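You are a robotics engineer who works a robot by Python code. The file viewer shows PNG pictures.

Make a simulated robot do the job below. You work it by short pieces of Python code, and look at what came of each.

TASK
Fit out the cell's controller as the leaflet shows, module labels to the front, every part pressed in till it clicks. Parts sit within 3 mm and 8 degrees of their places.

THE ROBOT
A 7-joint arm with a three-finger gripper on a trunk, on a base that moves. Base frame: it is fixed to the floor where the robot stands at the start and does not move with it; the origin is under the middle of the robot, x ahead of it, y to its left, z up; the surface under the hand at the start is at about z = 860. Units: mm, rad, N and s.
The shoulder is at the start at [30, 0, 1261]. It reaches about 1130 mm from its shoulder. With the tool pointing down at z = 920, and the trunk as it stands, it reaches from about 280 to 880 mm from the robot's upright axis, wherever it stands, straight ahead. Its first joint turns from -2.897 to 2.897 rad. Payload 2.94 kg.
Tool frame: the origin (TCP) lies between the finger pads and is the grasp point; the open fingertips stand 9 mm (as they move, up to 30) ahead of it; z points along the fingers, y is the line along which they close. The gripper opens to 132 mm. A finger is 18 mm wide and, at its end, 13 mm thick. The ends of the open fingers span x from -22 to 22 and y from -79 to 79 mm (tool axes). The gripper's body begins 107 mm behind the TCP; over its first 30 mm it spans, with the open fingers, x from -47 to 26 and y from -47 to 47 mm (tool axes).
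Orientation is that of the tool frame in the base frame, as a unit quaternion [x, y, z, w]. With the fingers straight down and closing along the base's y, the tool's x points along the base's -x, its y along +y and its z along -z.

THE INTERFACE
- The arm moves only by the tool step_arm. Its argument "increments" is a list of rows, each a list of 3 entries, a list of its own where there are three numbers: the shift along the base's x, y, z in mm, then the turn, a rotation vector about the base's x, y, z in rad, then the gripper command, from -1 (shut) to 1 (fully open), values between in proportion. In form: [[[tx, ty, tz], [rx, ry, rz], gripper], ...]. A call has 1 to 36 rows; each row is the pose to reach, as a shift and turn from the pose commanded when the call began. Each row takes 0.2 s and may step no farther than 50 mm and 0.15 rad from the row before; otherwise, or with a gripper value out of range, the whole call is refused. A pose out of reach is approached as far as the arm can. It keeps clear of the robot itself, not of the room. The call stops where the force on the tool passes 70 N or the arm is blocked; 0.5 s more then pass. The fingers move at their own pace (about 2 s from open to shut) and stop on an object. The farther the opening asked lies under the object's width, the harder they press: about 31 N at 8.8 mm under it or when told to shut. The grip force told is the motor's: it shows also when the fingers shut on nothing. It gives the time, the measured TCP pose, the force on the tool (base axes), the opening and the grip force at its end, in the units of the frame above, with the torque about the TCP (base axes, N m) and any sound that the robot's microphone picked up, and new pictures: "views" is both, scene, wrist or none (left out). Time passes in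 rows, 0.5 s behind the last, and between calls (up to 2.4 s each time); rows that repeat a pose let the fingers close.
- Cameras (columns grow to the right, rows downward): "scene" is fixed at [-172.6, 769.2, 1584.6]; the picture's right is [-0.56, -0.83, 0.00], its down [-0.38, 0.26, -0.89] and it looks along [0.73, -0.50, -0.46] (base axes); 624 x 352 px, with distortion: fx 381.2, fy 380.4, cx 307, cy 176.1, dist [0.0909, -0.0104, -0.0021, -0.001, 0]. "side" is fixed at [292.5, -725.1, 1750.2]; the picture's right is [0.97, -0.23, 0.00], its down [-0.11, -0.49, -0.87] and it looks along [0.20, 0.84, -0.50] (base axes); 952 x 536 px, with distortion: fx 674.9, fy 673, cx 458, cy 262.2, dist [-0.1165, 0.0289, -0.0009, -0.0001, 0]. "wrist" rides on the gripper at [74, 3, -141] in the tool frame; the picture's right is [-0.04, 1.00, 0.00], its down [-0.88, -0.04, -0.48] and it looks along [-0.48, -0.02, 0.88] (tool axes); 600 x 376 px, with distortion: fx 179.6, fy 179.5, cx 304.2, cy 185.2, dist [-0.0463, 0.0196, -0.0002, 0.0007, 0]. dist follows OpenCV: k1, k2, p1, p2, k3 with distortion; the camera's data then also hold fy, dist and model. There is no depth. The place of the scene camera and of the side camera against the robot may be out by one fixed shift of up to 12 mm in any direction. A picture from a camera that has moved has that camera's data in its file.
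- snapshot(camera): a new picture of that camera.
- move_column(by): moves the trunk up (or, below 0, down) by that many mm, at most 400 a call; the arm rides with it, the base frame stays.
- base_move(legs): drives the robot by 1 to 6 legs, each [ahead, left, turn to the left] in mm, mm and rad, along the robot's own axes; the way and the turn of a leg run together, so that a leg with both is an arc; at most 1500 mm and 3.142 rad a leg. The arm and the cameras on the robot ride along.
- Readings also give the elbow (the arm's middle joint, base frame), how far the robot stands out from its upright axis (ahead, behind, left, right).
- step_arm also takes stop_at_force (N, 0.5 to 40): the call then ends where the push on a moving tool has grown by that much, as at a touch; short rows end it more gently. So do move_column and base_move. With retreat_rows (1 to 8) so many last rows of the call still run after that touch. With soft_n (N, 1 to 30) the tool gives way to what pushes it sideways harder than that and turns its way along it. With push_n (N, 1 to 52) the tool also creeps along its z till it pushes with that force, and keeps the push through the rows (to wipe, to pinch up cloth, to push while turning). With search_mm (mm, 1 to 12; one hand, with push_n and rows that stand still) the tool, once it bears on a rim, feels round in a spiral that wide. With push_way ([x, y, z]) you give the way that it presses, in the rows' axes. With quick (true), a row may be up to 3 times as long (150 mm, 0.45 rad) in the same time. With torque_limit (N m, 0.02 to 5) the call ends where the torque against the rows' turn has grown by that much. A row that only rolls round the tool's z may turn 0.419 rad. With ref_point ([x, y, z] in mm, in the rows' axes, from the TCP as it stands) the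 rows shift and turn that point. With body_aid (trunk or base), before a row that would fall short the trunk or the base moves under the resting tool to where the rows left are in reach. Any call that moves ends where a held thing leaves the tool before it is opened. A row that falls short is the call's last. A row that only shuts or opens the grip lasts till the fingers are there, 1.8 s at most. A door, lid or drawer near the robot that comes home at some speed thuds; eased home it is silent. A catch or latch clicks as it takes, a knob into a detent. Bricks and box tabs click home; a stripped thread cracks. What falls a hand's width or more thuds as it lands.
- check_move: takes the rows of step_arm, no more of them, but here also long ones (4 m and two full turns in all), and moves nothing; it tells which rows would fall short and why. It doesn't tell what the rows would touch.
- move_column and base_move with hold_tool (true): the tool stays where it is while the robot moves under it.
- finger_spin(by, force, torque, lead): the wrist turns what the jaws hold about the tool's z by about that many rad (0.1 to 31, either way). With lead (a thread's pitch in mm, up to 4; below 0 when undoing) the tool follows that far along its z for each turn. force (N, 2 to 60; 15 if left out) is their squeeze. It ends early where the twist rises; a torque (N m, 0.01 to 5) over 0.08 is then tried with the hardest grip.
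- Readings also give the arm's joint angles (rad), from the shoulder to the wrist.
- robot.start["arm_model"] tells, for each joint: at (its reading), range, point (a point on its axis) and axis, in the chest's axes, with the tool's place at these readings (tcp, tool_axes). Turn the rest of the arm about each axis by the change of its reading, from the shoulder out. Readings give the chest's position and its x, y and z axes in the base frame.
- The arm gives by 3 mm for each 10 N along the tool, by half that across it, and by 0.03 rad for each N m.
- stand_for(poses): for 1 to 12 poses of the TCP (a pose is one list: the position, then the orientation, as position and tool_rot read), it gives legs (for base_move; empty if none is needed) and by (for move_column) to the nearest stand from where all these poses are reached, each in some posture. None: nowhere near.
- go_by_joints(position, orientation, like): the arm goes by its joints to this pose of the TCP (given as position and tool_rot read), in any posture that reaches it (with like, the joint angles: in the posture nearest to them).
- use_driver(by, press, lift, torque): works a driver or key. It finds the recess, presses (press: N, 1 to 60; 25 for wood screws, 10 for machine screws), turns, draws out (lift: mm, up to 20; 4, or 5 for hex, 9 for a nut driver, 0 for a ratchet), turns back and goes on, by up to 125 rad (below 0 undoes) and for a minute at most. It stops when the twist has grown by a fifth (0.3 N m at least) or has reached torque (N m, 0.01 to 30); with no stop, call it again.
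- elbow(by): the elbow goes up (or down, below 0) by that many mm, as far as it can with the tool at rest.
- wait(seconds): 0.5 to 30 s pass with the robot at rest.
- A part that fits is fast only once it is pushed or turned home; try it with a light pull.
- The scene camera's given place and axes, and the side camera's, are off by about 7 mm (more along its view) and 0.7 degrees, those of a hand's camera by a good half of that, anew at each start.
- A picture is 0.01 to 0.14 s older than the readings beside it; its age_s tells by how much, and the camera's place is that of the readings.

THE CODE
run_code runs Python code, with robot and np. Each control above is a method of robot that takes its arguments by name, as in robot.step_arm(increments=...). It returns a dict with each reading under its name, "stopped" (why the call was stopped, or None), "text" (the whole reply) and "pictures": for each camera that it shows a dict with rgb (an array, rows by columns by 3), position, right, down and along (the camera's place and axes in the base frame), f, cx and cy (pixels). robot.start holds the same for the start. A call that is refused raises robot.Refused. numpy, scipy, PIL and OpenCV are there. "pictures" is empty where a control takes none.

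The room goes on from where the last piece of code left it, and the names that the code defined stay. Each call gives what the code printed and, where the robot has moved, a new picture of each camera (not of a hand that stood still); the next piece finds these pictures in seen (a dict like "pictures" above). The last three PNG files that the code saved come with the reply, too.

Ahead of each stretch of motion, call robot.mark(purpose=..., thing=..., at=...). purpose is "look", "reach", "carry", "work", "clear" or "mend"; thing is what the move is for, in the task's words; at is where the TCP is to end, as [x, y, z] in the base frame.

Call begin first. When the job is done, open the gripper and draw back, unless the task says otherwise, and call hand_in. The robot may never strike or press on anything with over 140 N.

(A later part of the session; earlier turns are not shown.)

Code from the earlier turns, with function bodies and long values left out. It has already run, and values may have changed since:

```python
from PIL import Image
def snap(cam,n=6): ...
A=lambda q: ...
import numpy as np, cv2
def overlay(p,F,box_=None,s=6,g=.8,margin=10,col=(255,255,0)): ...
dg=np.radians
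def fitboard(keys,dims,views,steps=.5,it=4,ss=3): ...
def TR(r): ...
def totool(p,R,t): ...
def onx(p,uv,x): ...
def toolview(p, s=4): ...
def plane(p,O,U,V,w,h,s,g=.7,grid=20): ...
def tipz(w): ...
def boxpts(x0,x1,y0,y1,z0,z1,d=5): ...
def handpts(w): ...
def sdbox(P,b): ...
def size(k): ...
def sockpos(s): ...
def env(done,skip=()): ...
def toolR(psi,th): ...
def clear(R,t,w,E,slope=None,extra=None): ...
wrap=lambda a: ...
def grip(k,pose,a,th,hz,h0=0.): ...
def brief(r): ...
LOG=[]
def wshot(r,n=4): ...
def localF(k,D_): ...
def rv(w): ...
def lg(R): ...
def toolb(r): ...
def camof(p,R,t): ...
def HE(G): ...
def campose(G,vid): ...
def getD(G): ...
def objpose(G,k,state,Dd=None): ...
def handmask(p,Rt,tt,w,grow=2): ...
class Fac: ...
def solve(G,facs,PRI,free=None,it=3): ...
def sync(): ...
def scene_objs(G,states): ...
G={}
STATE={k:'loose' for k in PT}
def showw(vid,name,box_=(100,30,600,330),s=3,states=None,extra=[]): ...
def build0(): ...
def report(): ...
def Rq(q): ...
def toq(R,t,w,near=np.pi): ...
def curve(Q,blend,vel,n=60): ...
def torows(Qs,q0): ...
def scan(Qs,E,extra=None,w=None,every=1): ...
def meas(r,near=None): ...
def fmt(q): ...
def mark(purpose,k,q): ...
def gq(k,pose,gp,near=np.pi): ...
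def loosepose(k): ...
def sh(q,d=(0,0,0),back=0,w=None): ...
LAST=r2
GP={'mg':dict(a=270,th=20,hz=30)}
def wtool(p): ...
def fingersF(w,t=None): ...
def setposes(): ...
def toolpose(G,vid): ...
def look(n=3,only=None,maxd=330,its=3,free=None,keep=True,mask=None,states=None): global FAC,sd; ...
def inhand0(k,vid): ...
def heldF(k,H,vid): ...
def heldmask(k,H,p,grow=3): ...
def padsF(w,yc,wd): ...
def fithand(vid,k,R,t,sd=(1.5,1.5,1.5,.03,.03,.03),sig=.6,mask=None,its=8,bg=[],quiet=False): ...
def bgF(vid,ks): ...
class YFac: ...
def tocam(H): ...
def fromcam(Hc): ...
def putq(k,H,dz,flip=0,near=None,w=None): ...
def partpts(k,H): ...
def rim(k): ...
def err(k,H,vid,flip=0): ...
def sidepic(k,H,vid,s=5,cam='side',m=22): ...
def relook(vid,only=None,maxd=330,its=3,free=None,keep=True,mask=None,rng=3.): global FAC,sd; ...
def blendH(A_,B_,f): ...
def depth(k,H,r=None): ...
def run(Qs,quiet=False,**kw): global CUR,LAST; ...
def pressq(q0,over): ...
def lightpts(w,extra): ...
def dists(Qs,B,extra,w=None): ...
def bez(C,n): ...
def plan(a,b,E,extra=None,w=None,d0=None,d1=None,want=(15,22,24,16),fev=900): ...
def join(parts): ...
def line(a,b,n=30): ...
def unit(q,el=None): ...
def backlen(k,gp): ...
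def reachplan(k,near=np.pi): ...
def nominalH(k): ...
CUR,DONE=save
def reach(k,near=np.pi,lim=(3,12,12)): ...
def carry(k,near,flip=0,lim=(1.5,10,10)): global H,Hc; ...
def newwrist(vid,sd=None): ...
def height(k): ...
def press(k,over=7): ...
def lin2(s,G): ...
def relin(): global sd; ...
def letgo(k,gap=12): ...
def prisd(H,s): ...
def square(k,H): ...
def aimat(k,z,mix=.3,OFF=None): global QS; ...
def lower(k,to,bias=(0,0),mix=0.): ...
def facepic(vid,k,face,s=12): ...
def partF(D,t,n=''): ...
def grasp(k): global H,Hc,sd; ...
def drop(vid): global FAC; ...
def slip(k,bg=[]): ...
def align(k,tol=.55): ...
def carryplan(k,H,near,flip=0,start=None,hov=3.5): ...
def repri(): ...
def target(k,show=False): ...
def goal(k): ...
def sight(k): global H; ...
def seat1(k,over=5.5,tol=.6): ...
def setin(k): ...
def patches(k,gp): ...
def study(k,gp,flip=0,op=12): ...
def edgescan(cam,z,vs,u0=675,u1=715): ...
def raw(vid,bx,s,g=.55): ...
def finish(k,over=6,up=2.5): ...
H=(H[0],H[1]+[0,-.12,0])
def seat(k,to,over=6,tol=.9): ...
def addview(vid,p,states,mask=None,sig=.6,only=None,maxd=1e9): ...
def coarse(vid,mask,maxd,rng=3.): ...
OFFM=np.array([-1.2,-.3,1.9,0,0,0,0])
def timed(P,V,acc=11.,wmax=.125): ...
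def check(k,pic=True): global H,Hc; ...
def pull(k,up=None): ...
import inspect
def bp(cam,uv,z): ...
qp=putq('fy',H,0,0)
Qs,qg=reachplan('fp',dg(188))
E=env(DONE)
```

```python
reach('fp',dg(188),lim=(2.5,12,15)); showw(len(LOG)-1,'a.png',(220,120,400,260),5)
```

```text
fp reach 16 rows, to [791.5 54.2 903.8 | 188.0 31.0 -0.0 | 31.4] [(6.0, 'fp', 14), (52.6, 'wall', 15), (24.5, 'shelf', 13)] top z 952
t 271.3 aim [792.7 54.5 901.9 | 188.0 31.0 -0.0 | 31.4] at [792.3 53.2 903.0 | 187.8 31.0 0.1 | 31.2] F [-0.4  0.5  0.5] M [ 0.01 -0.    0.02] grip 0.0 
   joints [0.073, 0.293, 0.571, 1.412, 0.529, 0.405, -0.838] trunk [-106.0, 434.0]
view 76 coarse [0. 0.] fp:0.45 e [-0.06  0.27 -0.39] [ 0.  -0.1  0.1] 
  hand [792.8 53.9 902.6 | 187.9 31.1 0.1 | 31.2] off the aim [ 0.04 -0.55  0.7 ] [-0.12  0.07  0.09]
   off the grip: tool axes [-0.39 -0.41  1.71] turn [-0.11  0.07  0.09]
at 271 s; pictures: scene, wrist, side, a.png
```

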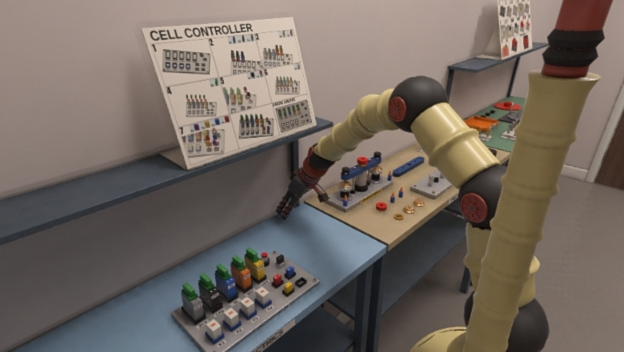

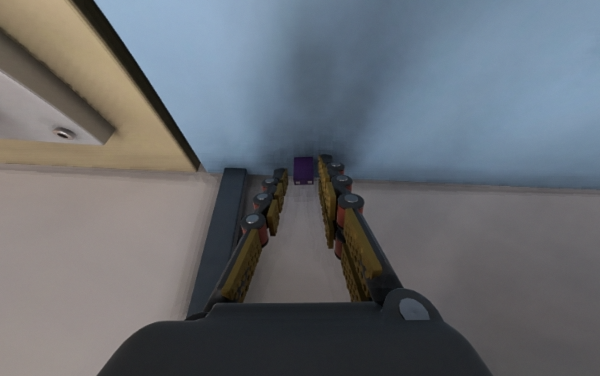

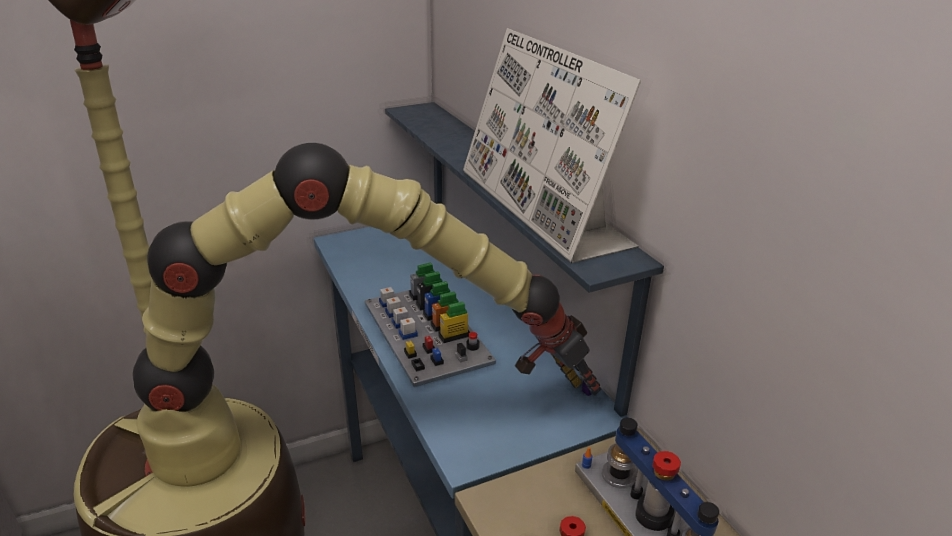

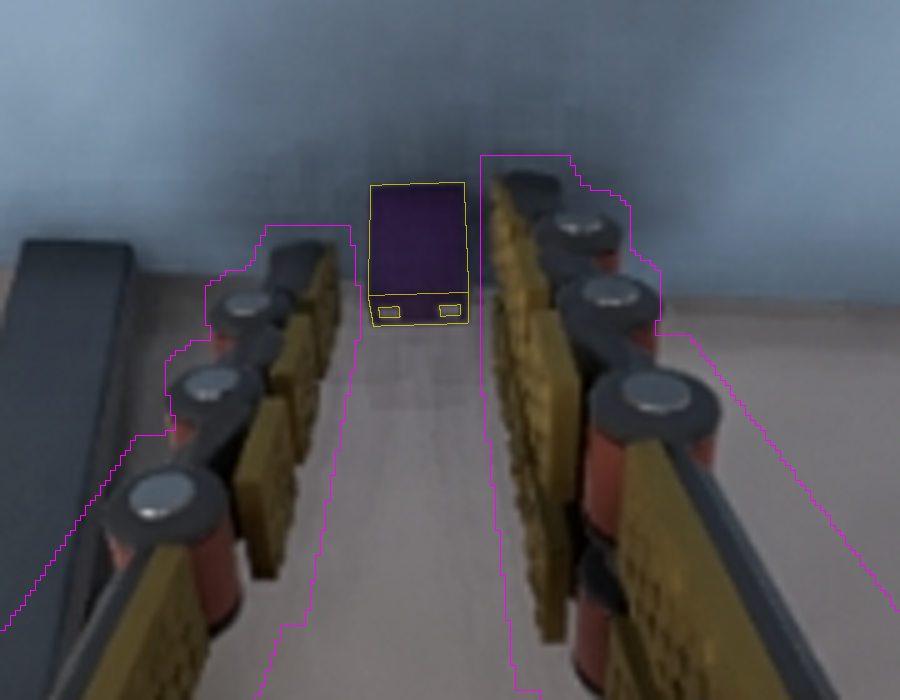

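```python
grasp('fp'); assert 18.5<LAST['gripper_width']<21.5; carry('fp',np.pi,0)
```

```text
t 272.6 aim [791.5 54.7 903.2 | 188.1 31.0 -0.0 | 7.4] at [790.5 55.3 904.5 | 188.4 31.0 0.1 | 19.7] F [ 0.2 -0.1 -0.3] M [ 0.01 -0.05  0.02] grip 31.1 
view 77 coarse [0. 0.]  e [0. 0. 0.] [0. 0. 0.] 
  hand [789.7 54.9 904.7 | 188.3 31.0 0.1 | 19.7] off the aim [-1.73  0.15  1.49] [ 0.22 -0.01  0.07]
in hand: moved [-0.45  0.24  0.05] [ 0.01 -0.02 -0.03] sd [0.09 0.2  0.12] [0.17 0.21 0.47] rms 4.1 middle in tool [ 2.08 -0.45 30.1 ]
fp carry 14 rows, to [508.8 255.2 929.8 | 180.1 31.0 0.0 | 7.4] [(12.8, 'fy', 13), (53.7, 'wall', 0), (22.2, 'shelf', 0)] part (14.8, 'fb', 7) top z 947
t 275.9 aim [510.0 255.5 927.9 | 180.1 31.0 0.0 | 7.4] at [509.9 254.9 929.0 | 180.3 31.0 0.1 | 19.7] F [-0.1 -0.3 -0.5] M [-0.03 -0.03  0.01] grip 31.5 
   joints [-0.391, -0.426, 0.717, 2.15, -0.569, 0.195, 0.733]
view 78 coarse [0.  0.8] rA:0.94 rB:0.40 rC:0.45 rD:0.39 fy:0.60 usb:0.44 F3:0.37 e [0.16 0.39 0.06] [0.2 0.3 0.6] 
  hand [510.4 255.2 930.2 | 180.3 31.0 0.2 | 19.7] off the aim [ 0.41 -0.26  2.28] [ 0.25 -0.01  0.16]
in hand: moved [-0.5   0.26 -0.08] [-0.02  0.01 -0.22] sd [0.08 0.18 0.12] [0.17 0.21 0.45] rms 7.8 middle in tool [ 2.16 -0.49 30.24]
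foot off its place [ 1.47 -0.17 13.79] turn [-0.14  0.01  0.17]
at 276 s; pictures: scene, wrist, side, a.png
```

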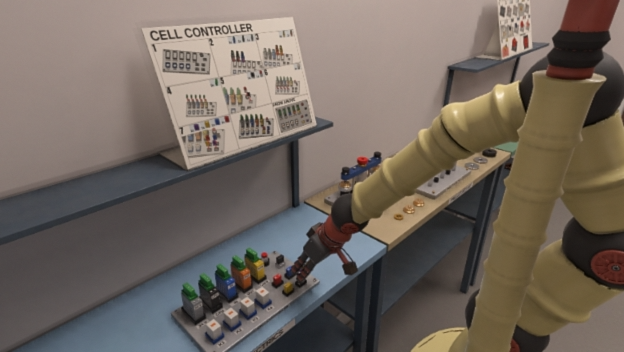

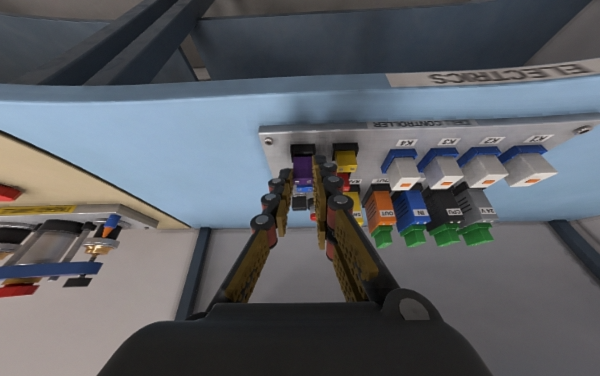

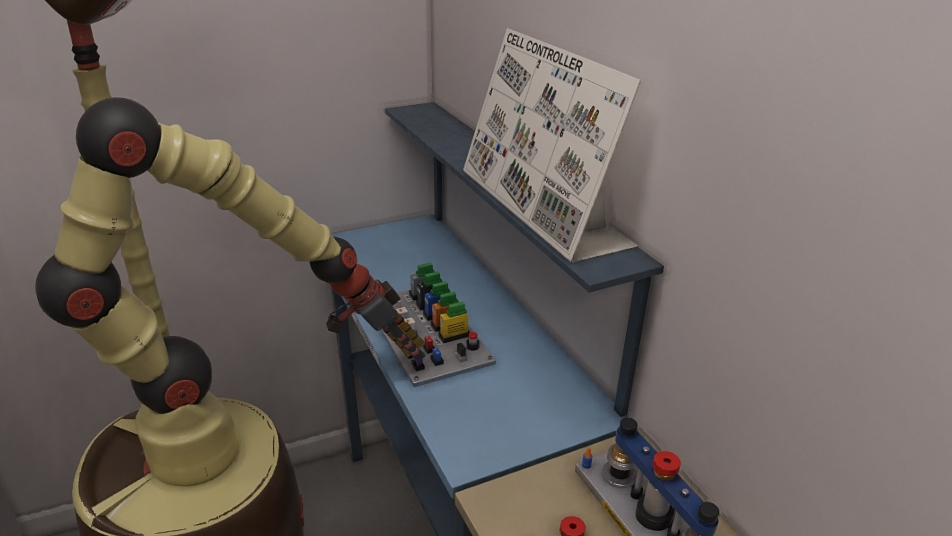

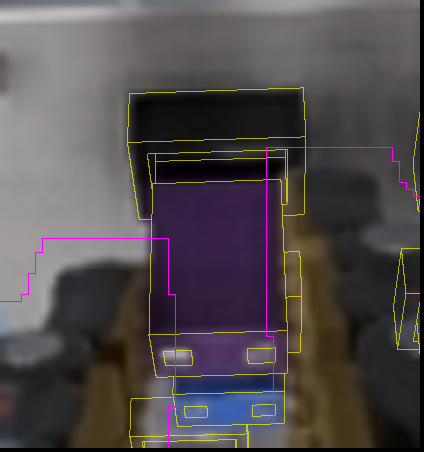

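```python
qp=putq('fp',H,0,0); print(fmt(qp),clear(Rq(qp),qp[:3],19.8,env(DONE)),clear(Rq(qp),qp[:3],27,env(DONE)))
seat('fp',3.5)
```

```text
[508.9 255.3 916.4 | 180.1 31.0 -0.0 | 7.4] [(2.7, 'F3'), (61.1, 'fy'), (99, '')] [(2.1, 'F3'), (59.9, 'fy'), (99, '')]
foot off its place [ 1.47 -0.17 13.79] turn [-0.14  0.01  0.17]
t 276.3 aim [508.9 255.6 926.5 | 179.8 31.0 -0.2 | 7.4] at [508.5 255.8 928.4 | 180.3 31.0 0.1 | 19.7] F [-0.1  0.2 -0.2] M [-0.   -0.02 -0.01] grip 31.1 
view 79 coarse [1.6 0.8] rA:0.95 rB:0.41 rC:0.40 rD:0.43 fy:0.69 usb:0.37 e [0.62 0.44 0.07] [ 0.5 -0.6 -2.5] 
  hand [509.3 256.1 928.1 | 180.1 31.0 0.2 | 19.7] off the aim [0.39 0.58 1.62] [0.31 0.03 0.32]
foot off its place [ 0.43  0.76 11.74] turn [-0.14 -0.04 -0.03]
t 277.4 aim [508.7 254.8 918.2 | 179.7 31.0 -0.3 | 7.4] at [509.3 255.8 922.3 | 180.0 30.9 -0.3 | 19.7] F [0.8 0.8 4.6] M [-0.03 -0.1  -0.01] grip 30.6 
   foot [0.95 1.19 5.98]
t 278.5 aim [509.5 254.8 908.7 | 179.7 31.0 -0.3 | 7.4] at [507.1 255.6 916.3 | 180.1 31.4 -0.3 | 19.7] F [-1.3  0.8 14.3] M [ 0.02 -0.17  0.01] grip 31.1 ['heard: snap']
   foot [-0.87  0.95  0.1 ]
t 279.1 aim [508.7 254.8 917.7 | 179.7 31.0 -0.3 | 7.4] at [507.5 255.5 916.7 | 180.0 30.7 -0.3 | 19.7] F [ 2.7  2.  -4.1] M [ 0.02 -0.09  0.  ] grip 30.7 
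   foot [-1.    0.92  0.33]
at 279 s; pictures: scene, wrist, side
```

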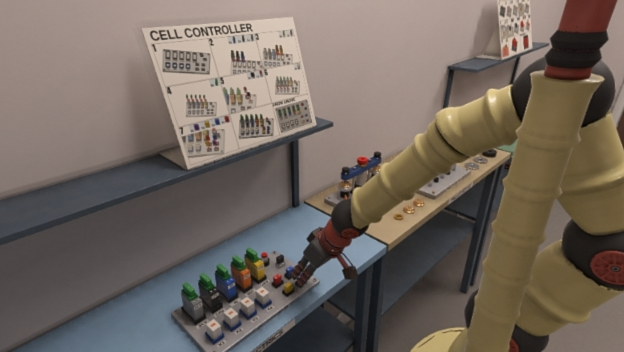

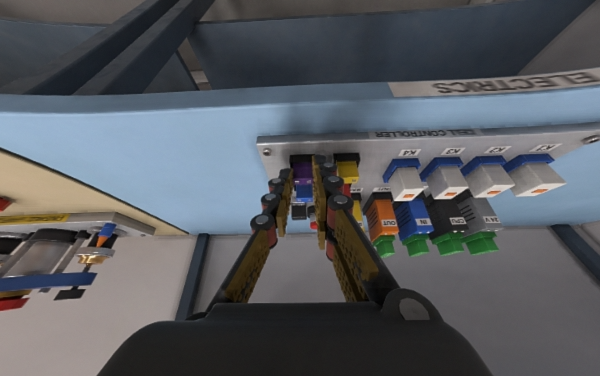

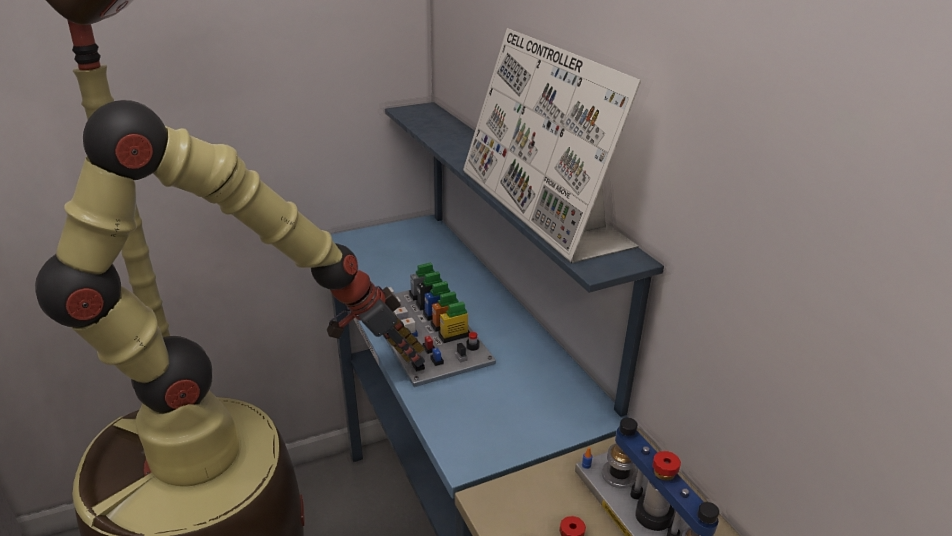

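```python
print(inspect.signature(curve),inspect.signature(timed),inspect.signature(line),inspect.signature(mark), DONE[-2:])
gp=GP['fp']; a=sh(CUR,(0,0,-2.2),w=27.4); d=unit(a,gp.get('up_el')); b=sh(a,d*28/d[2])
c=b.copy(); c[:3]=[470,262,1040]; c[4]=dg(18); c[6]=132
Qs=[sh(a,w=CUR[6]),a,a+(b-a)*.35,b]
for s,wo in [(.27,.1),(.55,.35),(.78,.62),(.93,.85),(1,1)]:
    q=b+(c-b)*s; q[0]=b[0]+(c[0]-b[0])*(1-(1-s)**1.8); q[6]=27.4+(132-27.4)*wo; Qs.append(q)
Qs.append(c); Qs=np.array(Qs); E=env(DONE)
for q in Qs: print(fmt(q), clear(Rq(q),(q+OFFM)[:3],max(q[6],19.7),E))
print(robot.check_move(increments=torows(Qs,CUR))['text']); print(torows(Qs,CUR)[-1])
```

```text
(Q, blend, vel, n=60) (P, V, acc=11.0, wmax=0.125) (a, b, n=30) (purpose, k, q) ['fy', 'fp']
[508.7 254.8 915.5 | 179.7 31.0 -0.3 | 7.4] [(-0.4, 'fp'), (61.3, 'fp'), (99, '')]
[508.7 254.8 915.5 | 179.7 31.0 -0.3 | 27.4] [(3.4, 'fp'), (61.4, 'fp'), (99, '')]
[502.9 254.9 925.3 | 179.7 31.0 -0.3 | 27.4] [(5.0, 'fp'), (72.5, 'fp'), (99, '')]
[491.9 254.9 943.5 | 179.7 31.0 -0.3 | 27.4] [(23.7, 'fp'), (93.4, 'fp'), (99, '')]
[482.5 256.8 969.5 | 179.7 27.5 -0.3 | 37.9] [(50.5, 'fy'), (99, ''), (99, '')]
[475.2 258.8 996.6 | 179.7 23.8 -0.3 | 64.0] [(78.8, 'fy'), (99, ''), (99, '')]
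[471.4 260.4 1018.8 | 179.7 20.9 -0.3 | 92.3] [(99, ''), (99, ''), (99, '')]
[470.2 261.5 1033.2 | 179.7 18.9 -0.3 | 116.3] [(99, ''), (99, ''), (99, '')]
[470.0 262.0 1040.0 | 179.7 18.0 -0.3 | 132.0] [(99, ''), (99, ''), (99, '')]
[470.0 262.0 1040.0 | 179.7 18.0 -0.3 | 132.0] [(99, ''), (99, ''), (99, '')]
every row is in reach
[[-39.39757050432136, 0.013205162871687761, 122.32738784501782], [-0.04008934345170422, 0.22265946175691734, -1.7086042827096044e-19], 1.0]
at 279 s; pictures: scene, wrist, side
```

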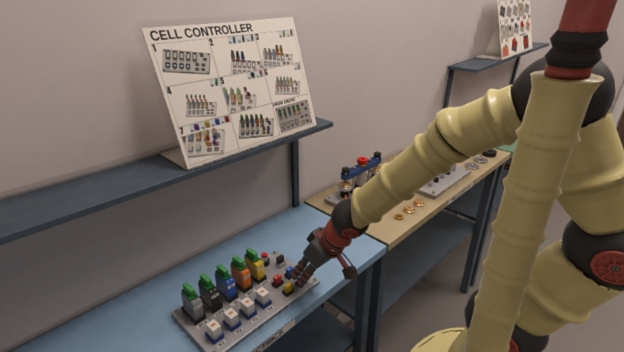

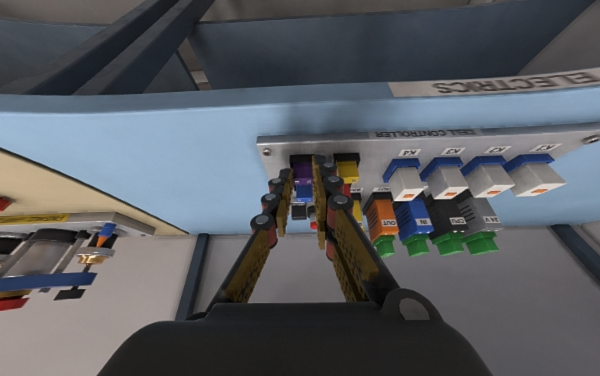

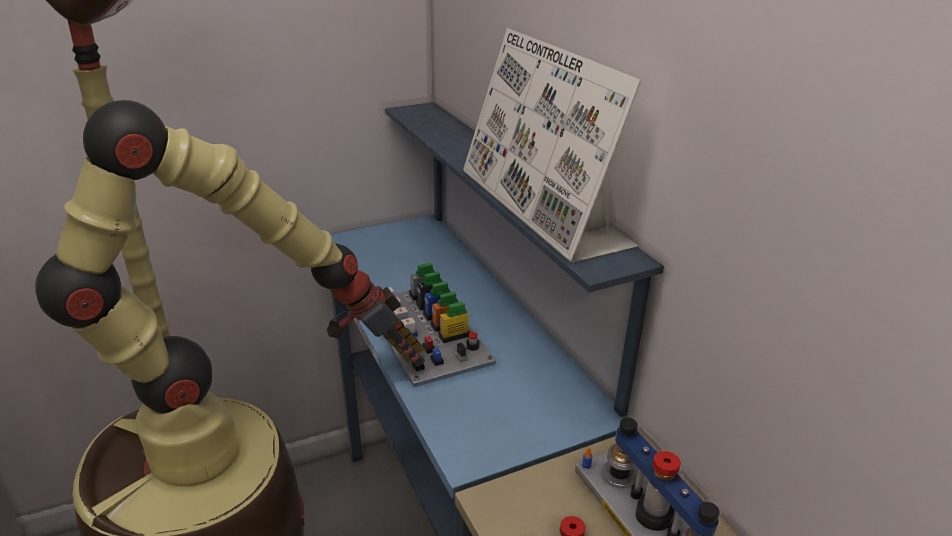

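```python
mark('clear','fp',c); r=run(Qs); print(r['stopped'])
```

```text
t 281.9 aim [470.0 262.0 1040.0 | 179.7 18.0 -0.3 | 132.0] at [469.5 262.0 1042.6 | 179.9 17.9 -0.1 | 131.9] F [-0.1  0.6  0.4] M [ 0.04 -0.03  0.02] grip 0.4 
None
at 282 s; pictures: scene, wrist, side
```

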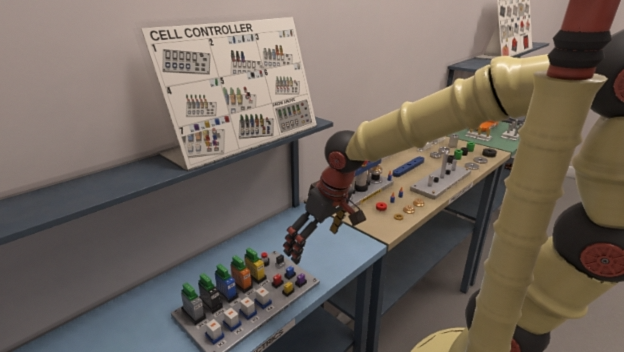

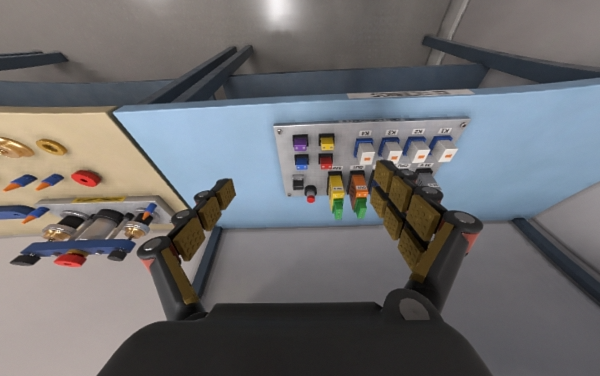

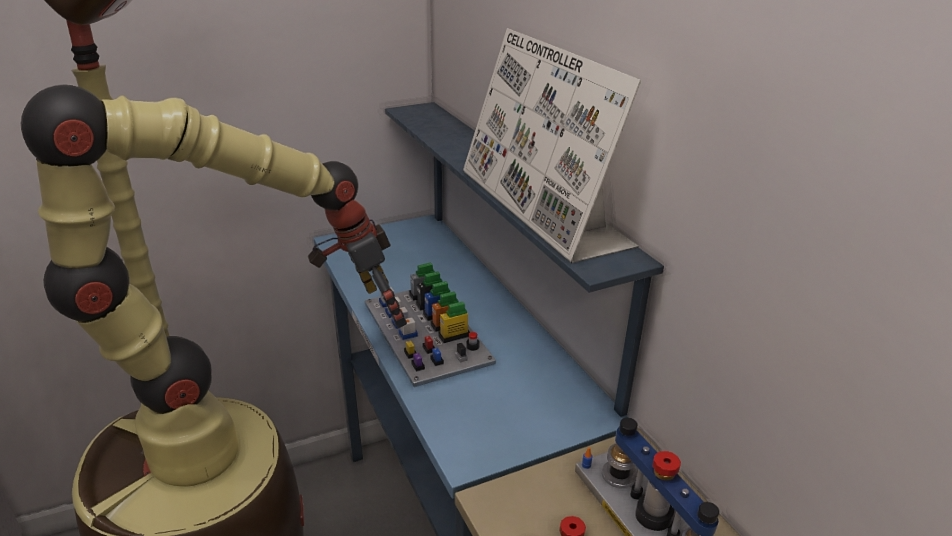

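```python
print(STATE)
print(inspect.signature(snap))
ps=snap('side',8); pc=snap('scene',8)
o=scene_objs(G,STATE); F=sum(o.values(),[])
cs=camof(ps,*campose(G,'side')); cc=camof(pc,*campose(G,'scene'))
def pair(cam,box,s):
    a=overlay(cam,F,box,s=s,g=.8); b=overlay(cam,[],box,s=s,g=.8); return np.concatenate([b,a],1)
Image.fromarray(pair(cs,(385,255,500,390),7)).save('a.png')
Image.fromarray(pair(cc,(170,240,325,352),6)).save('b.png')
im=np.asarray(ps['rgb']).astype(np.uint8); im2=np.asarray(pc['rgb']).astype(np.uint8)
A=Image.fromarray(im[20:270,455:650]).resize((975,1250),Image.LANCZOS); A.save('c.png')
```

```text
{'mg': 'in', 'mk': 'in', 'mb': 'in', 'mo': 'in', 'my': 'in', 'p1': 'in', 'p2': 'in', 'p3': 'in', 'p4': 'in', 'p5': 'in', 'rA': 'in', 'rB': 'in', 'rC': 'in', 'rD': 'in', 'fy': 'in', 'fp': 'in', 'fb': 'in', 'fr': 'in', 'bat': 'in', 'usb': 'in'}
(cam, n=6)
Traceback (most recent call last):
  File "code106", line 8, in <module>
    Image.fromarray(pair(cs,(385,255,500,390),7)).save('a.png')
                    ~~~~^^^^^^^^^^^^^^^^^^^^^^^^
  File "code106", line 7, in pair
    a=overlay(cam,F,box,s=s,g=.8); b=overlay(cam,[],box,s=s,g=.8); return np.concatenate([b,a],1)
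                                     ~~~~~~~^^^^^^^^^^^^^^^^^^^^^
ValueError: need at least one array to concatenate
at 282 s; pictures: none, as the robot has not moved
```

```python
def pair(cam,box,s):
    a=overlay(cam,F,box,s=s,g=.8); im=np.asarray(cam['rgb'],float)[box[1]:box[3],box[0]:box[2]]
    b=np.clip(255*(np.clip(cv2.resize(im,None,fx=s,fy=s,interpolation=cv2.INTER_CUBIC),0,255)/255)**.8,0,255).astype(np.uint8); return np.concatenate([b,a],1)
Image.fromarray(pair(cs,(385,255,500,390),7)).save('a.png')
Image.fromarray(pair(cc,(170,240,325,352),6)).save('b.png')
im=np.asarray(ps['rgb']).astype(np.uint8)
Image.fromarray(im[20:270,455:650]).resize((975,1250),Image.LANCZOS).save('c.png')
```

```text
at 282 s; pictures: a.png, b.png, c.png
```

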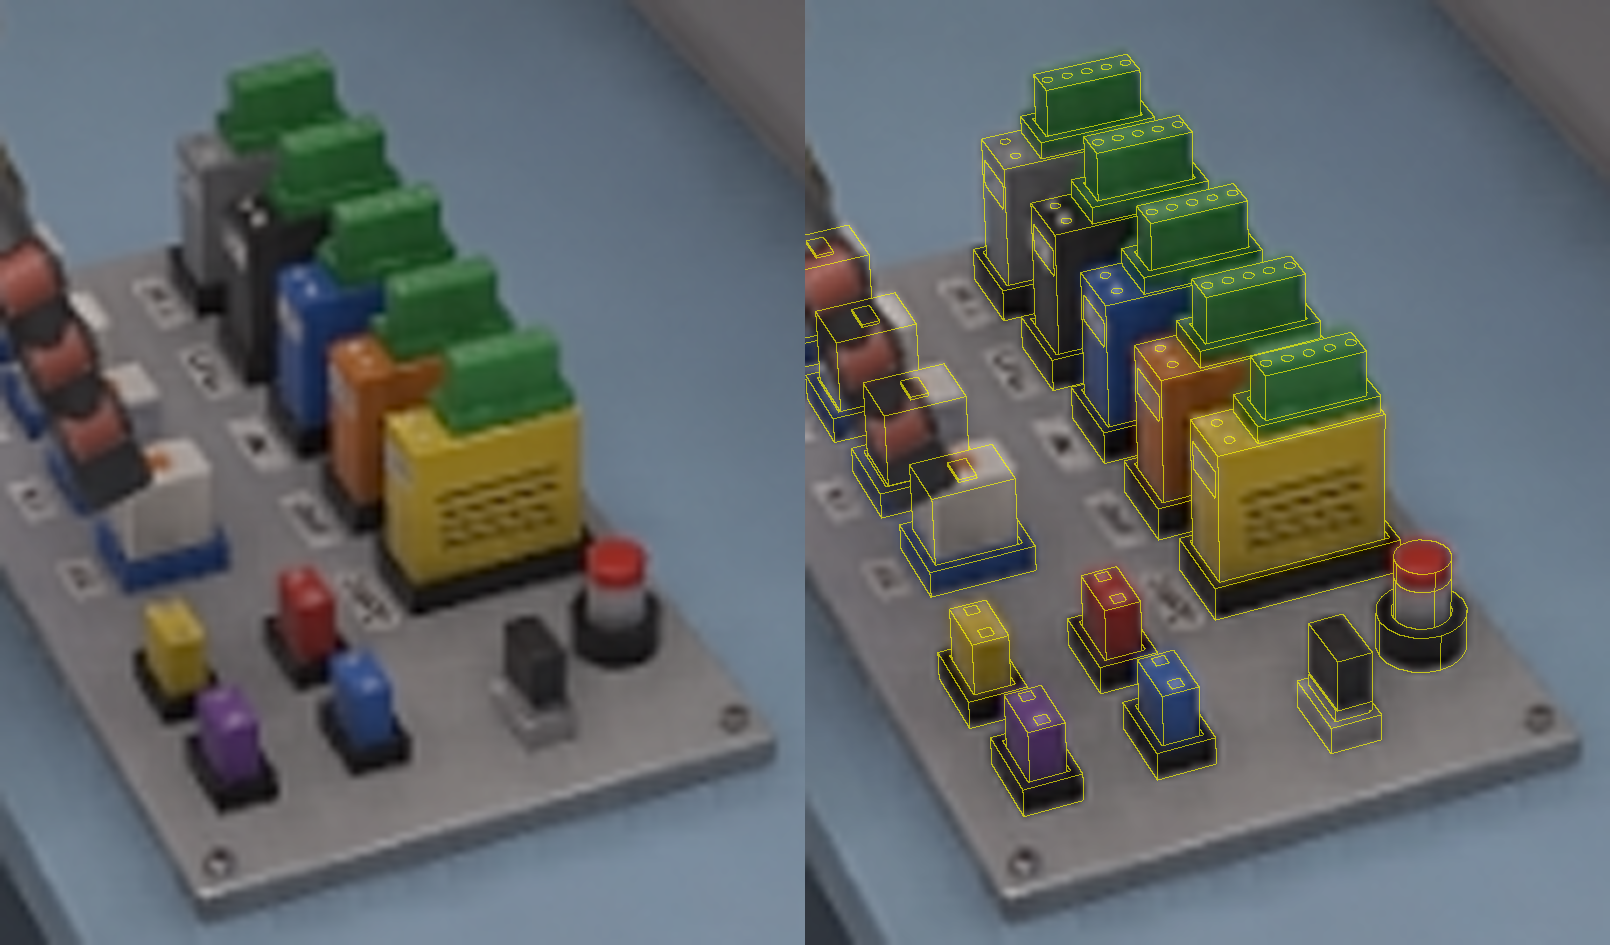

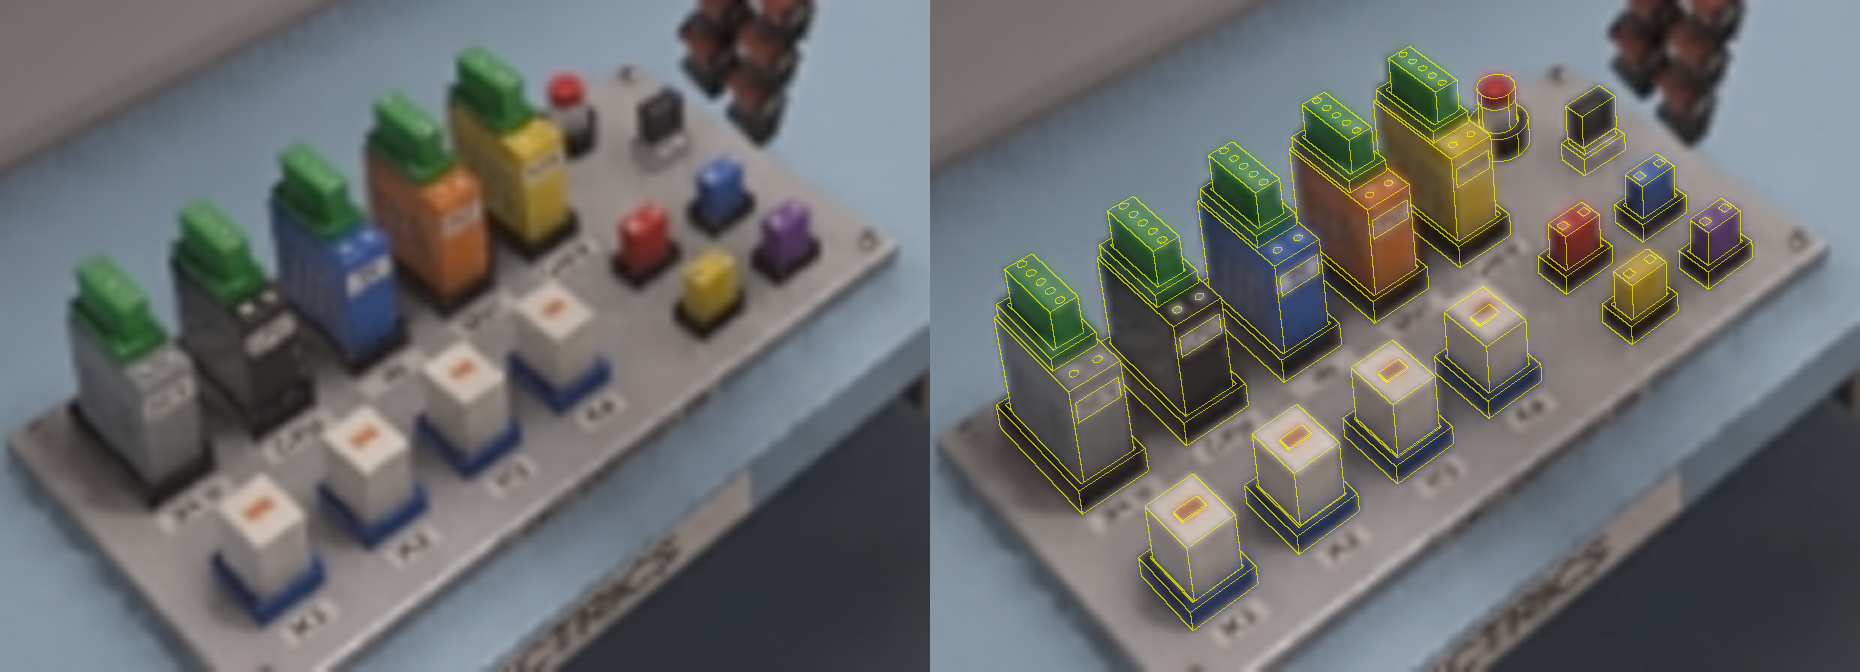

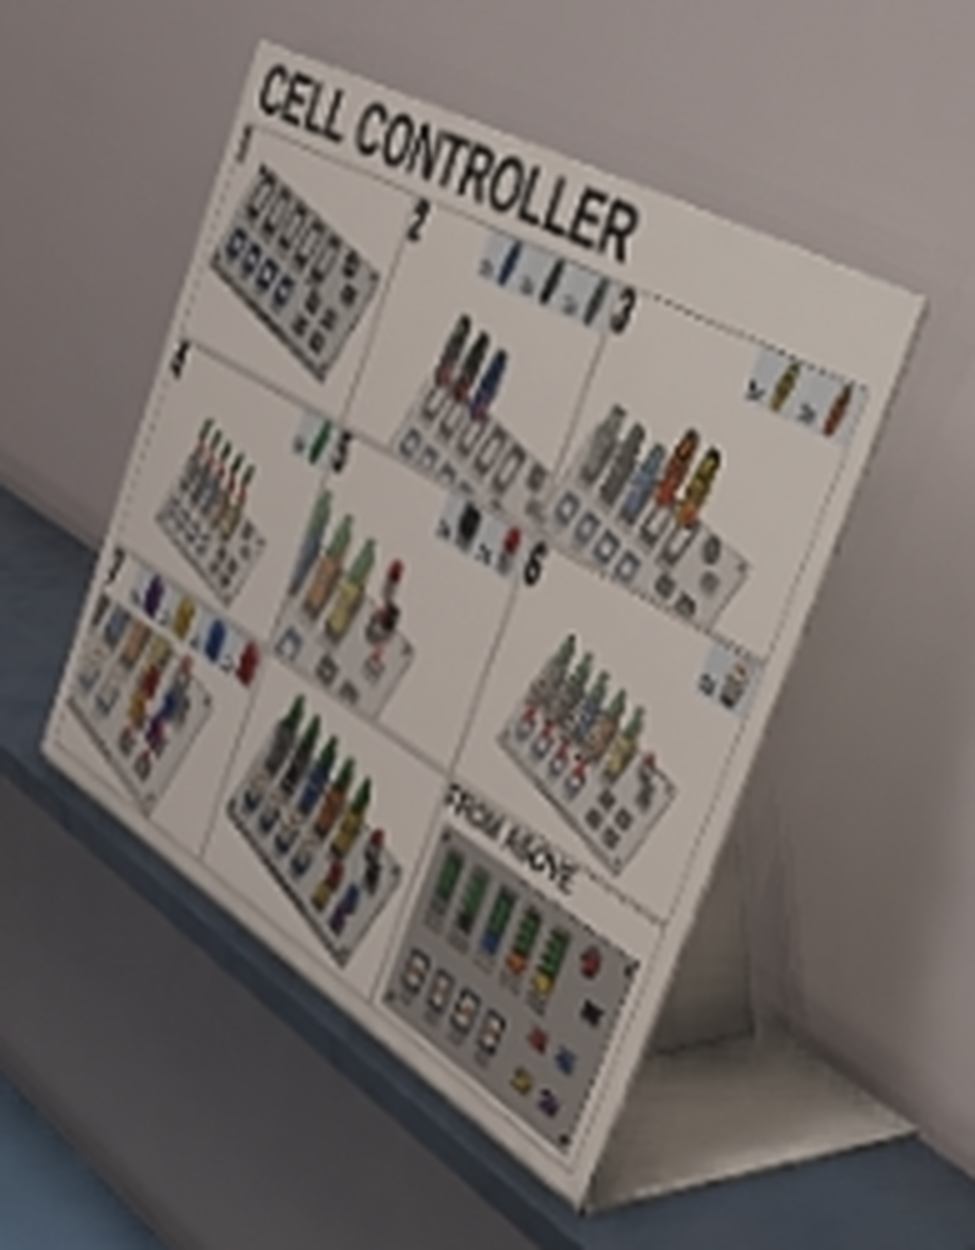

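```python
st=dict(STATE); st.update(fb='loose',fy='loose',fp='loose')
showw(68,'a.png',(370,130,600,320),6,states=st)
showw(78,'b.png',(335,135,570,260),6)
```

```text
at 282 s; pictures: a.png, b.png
```

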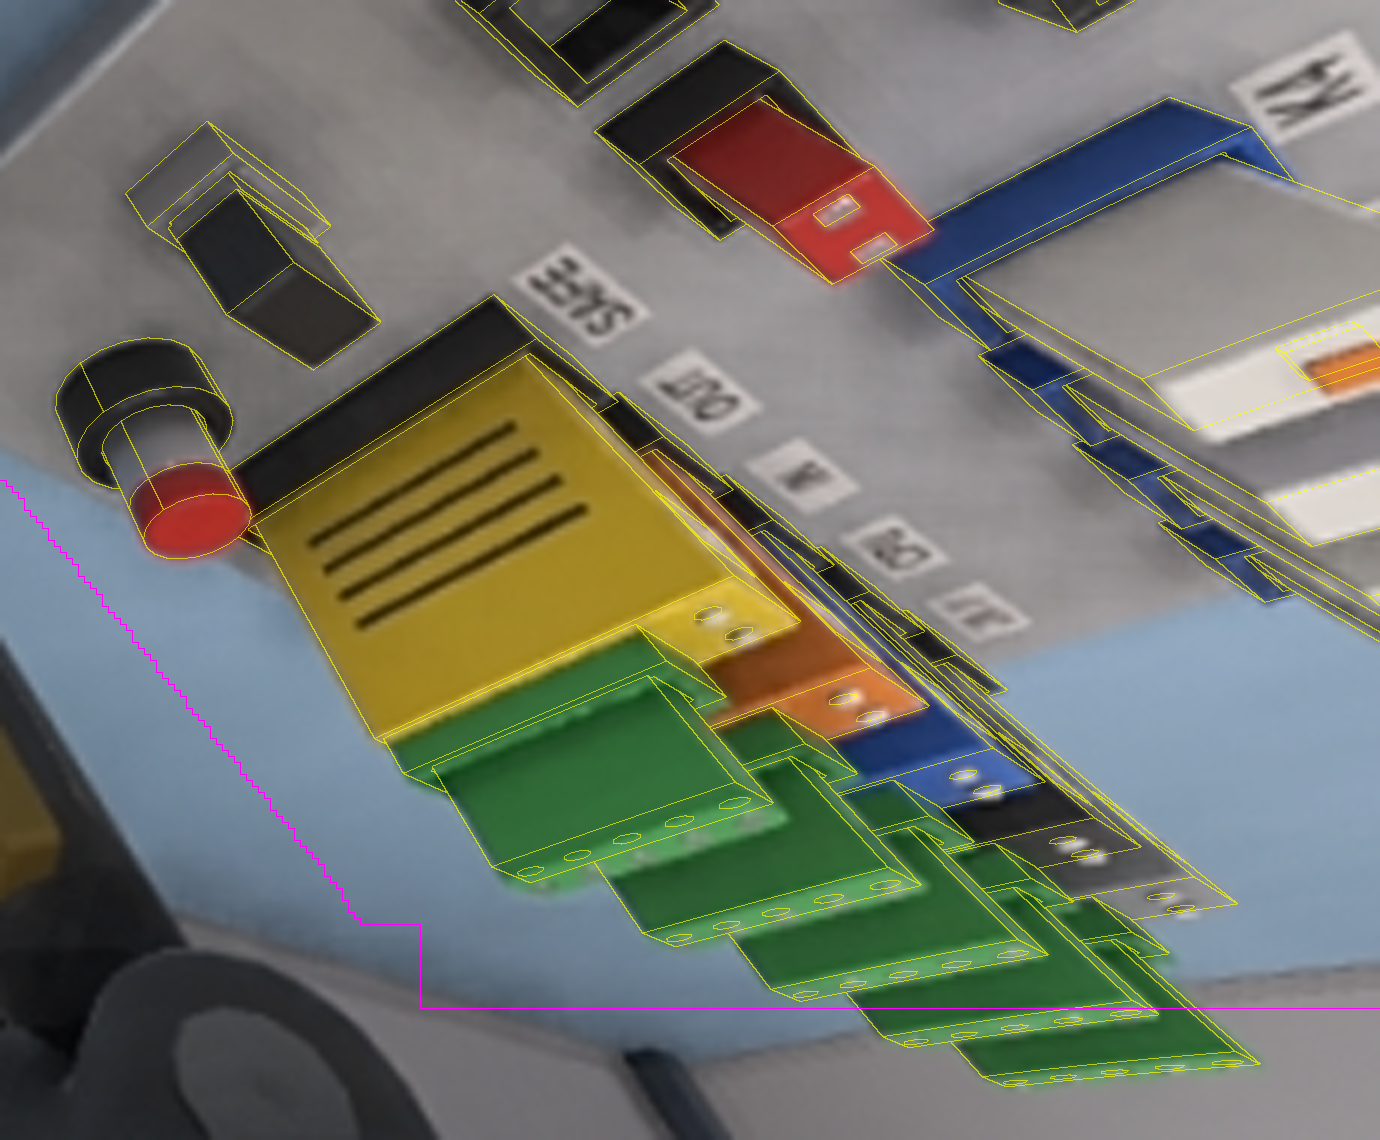

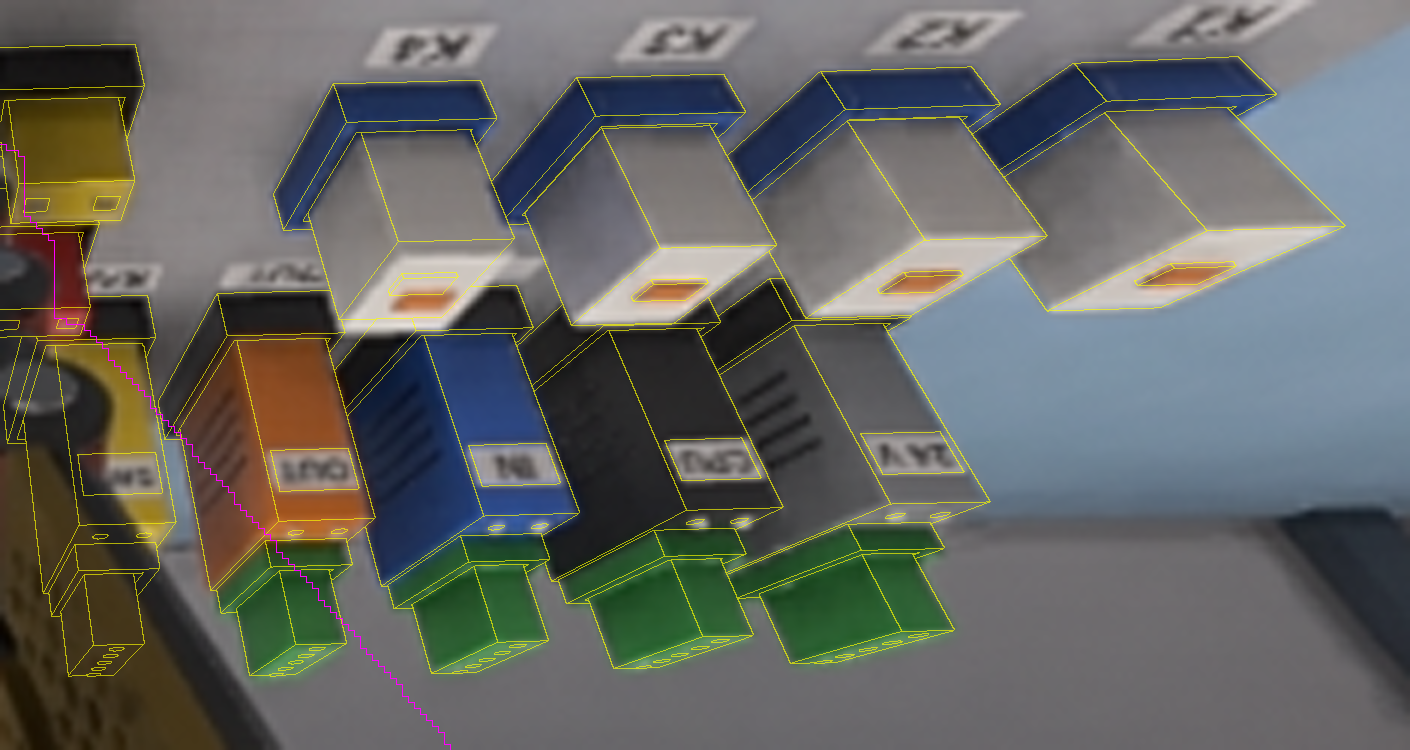

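```python
import types
g=globals()
print([k for k,v in g.items() if isinstance(v,(list,dict)) and not k.startswith('_') and len(v)>3 and k.isupper()])
print({k:len(v) for k,v in g.items() if isinstance(v,(list,dict)) and not k.startswith('_') and len(v)>15})
print([k for k,v in g.items() if isinstance(v,types.FunctionType)])
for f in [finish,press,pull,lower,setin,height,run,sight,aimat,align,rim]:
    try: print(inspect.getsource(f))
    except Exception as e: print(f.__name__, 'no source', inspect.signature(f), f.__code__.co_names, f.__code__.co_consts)
o=scene_objs(G,STATE); print(o['rA'][:2])
```

```text
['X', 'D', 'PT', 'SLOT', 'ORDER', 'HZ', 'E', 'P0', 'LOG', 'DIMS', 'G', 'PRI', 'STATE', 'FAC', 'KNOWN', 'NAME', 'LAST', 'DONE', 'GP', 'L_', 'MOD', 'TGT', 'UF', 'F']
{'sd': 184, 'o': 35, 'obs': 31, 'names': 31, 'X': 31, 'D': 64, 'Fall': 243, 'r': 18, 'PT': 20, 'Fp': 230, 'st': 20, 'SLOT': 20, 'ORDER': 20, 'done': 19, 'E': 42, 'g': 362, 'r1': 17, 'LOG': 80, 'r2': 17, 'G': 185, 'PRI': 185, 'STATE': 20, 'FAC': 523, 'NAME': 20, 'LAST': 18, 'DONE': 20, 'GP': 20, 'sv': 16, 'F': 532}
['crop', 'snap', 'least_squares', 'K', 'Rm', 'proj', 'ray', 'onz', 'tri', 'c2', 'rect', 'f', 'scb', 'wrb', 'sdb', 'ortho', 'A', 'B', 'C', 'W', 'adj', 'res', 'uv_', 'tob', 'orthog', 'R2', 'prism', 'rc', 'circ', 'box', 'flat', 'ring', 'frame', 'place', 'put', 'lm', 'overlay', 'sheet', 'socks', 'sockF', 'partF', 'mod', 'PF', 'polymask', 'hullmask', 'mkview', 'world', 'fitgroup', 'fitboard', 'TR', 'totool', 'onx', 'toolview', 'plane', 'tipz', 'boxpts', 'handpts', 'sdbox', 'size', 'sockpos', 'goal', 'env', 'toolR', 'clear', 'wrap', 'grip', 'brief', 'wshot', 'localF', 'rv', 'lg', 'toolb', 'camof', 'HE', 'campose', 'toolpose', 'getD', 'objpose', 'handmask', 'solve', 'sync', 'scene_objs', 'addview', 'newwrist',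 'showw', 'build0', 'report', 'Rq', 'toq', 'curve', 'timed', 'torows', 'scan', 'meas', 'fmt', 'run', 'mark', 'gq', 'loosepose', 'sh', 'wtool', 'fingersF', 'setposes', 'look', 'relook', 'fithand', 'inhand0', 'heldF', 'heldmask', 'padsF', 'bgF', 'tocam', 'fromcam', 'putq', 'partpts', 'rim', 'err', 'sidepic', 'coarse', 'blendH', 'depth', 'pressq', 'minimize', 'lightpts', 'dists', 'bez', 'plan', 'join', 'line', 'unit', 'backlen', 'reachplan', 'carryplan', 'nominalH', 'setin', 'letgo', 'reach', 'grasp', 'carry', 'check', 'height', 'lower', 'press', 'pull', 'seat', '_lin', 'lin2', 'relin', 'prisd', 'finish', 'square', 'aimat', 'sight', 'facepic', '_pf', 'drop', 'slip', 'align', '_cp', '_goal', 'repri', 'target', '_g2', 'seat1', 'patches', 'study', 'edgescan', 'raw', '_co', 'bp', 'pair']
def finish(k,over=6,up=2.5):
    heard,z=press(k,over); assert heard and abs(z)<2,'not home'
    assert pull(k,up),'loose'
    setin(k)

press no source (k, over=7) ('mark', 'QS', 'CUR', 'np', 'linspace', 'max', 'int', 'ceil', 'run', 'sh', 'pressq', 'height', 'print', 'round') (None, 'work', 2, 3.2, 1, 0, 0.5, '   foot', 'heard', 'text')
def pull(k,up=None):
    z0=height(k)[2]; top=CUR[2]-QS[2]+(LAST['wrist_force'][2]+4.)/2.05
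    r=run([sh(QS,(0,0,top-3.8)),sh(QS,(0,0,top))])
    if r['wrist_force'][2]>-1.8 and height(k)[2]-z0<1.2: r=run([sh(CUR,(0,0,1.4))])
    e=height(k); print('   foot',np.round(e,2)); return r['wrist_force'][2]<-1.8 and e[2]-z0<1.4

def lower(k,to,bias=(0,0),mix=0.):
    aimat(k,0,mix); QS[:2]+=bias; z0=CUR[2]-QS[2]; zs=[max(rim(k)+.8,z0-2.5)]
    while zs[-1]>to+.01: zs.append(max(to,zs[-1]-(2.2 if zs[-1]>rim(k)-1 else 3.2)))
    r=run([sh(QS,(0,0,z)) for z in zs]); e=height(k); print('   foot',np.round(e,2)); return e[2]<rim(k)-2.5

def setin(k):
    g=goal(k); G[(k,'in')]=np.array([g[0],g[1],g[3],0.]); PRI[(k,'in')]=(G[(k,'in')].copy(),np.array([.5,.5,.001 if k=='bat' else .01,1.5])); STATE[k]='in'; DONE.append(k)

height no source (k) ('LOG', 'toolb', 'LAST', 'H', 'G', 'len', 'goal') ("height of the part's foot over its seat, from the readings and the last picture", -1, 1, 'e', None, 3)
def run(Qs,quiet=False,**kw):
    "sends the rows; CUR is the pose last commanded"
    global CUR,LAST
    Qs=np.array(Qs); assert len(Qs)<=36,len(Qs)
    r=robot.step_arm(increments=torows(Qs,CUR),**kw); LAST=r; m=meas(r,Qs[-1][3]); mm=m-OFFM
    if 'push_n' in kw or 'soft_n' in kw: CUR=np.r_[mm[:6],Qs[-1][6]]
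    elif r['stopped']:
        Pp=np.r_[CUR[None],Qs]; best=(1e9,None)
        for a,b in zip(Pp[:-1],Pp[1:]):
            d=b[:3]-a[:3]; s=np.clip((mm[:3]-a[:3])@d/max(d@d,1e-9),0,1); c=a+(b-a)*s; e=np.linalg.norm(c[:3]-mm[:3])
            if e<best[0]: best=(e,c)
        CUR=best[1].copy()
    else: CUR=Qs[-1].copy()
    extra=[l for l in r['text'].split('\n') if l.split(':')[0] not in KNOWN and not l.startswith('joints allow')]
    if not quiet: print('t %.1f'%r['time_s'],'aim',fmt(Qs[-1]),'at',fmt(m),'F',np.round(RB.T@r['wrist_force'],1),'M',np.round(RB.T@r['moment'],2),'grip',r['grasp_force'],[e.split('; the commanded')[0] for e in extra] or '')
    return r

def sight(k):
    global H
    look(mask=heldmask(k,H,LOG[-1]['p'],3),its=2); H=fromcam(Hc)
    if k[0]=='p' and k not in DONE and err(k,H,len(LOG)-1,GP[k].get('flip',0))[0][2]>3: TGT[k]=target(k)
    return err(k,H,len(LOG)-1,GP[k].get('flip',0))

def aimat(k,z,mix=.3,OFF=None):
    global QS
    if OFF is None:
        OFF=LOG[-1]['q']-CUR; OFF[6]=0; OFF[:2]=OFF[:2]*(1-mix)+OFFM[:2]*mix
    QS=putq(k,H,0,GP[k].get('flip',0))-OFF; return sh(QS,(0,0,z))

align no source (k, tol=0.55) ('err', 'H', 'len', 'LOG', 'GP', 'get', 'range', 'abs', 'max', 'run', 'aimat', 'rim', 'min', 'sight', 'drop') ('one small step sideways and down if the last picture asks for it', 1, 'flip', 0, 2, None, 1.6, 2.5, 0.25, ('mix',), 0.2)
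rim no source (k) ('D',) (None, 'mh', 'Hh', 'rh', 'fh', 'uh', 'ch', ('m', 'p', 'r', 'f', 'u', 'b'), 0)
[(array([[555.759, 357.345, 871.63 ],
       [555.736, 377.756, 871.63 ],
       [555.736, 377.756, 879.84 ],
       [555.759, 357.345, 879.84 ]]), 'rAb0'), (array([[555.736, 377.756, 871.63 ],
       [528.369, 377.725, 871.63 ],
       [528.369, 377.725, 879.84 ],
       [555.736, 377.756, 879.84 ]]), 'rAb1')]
at 282 s; pictures: none, as the robot has not moved
```

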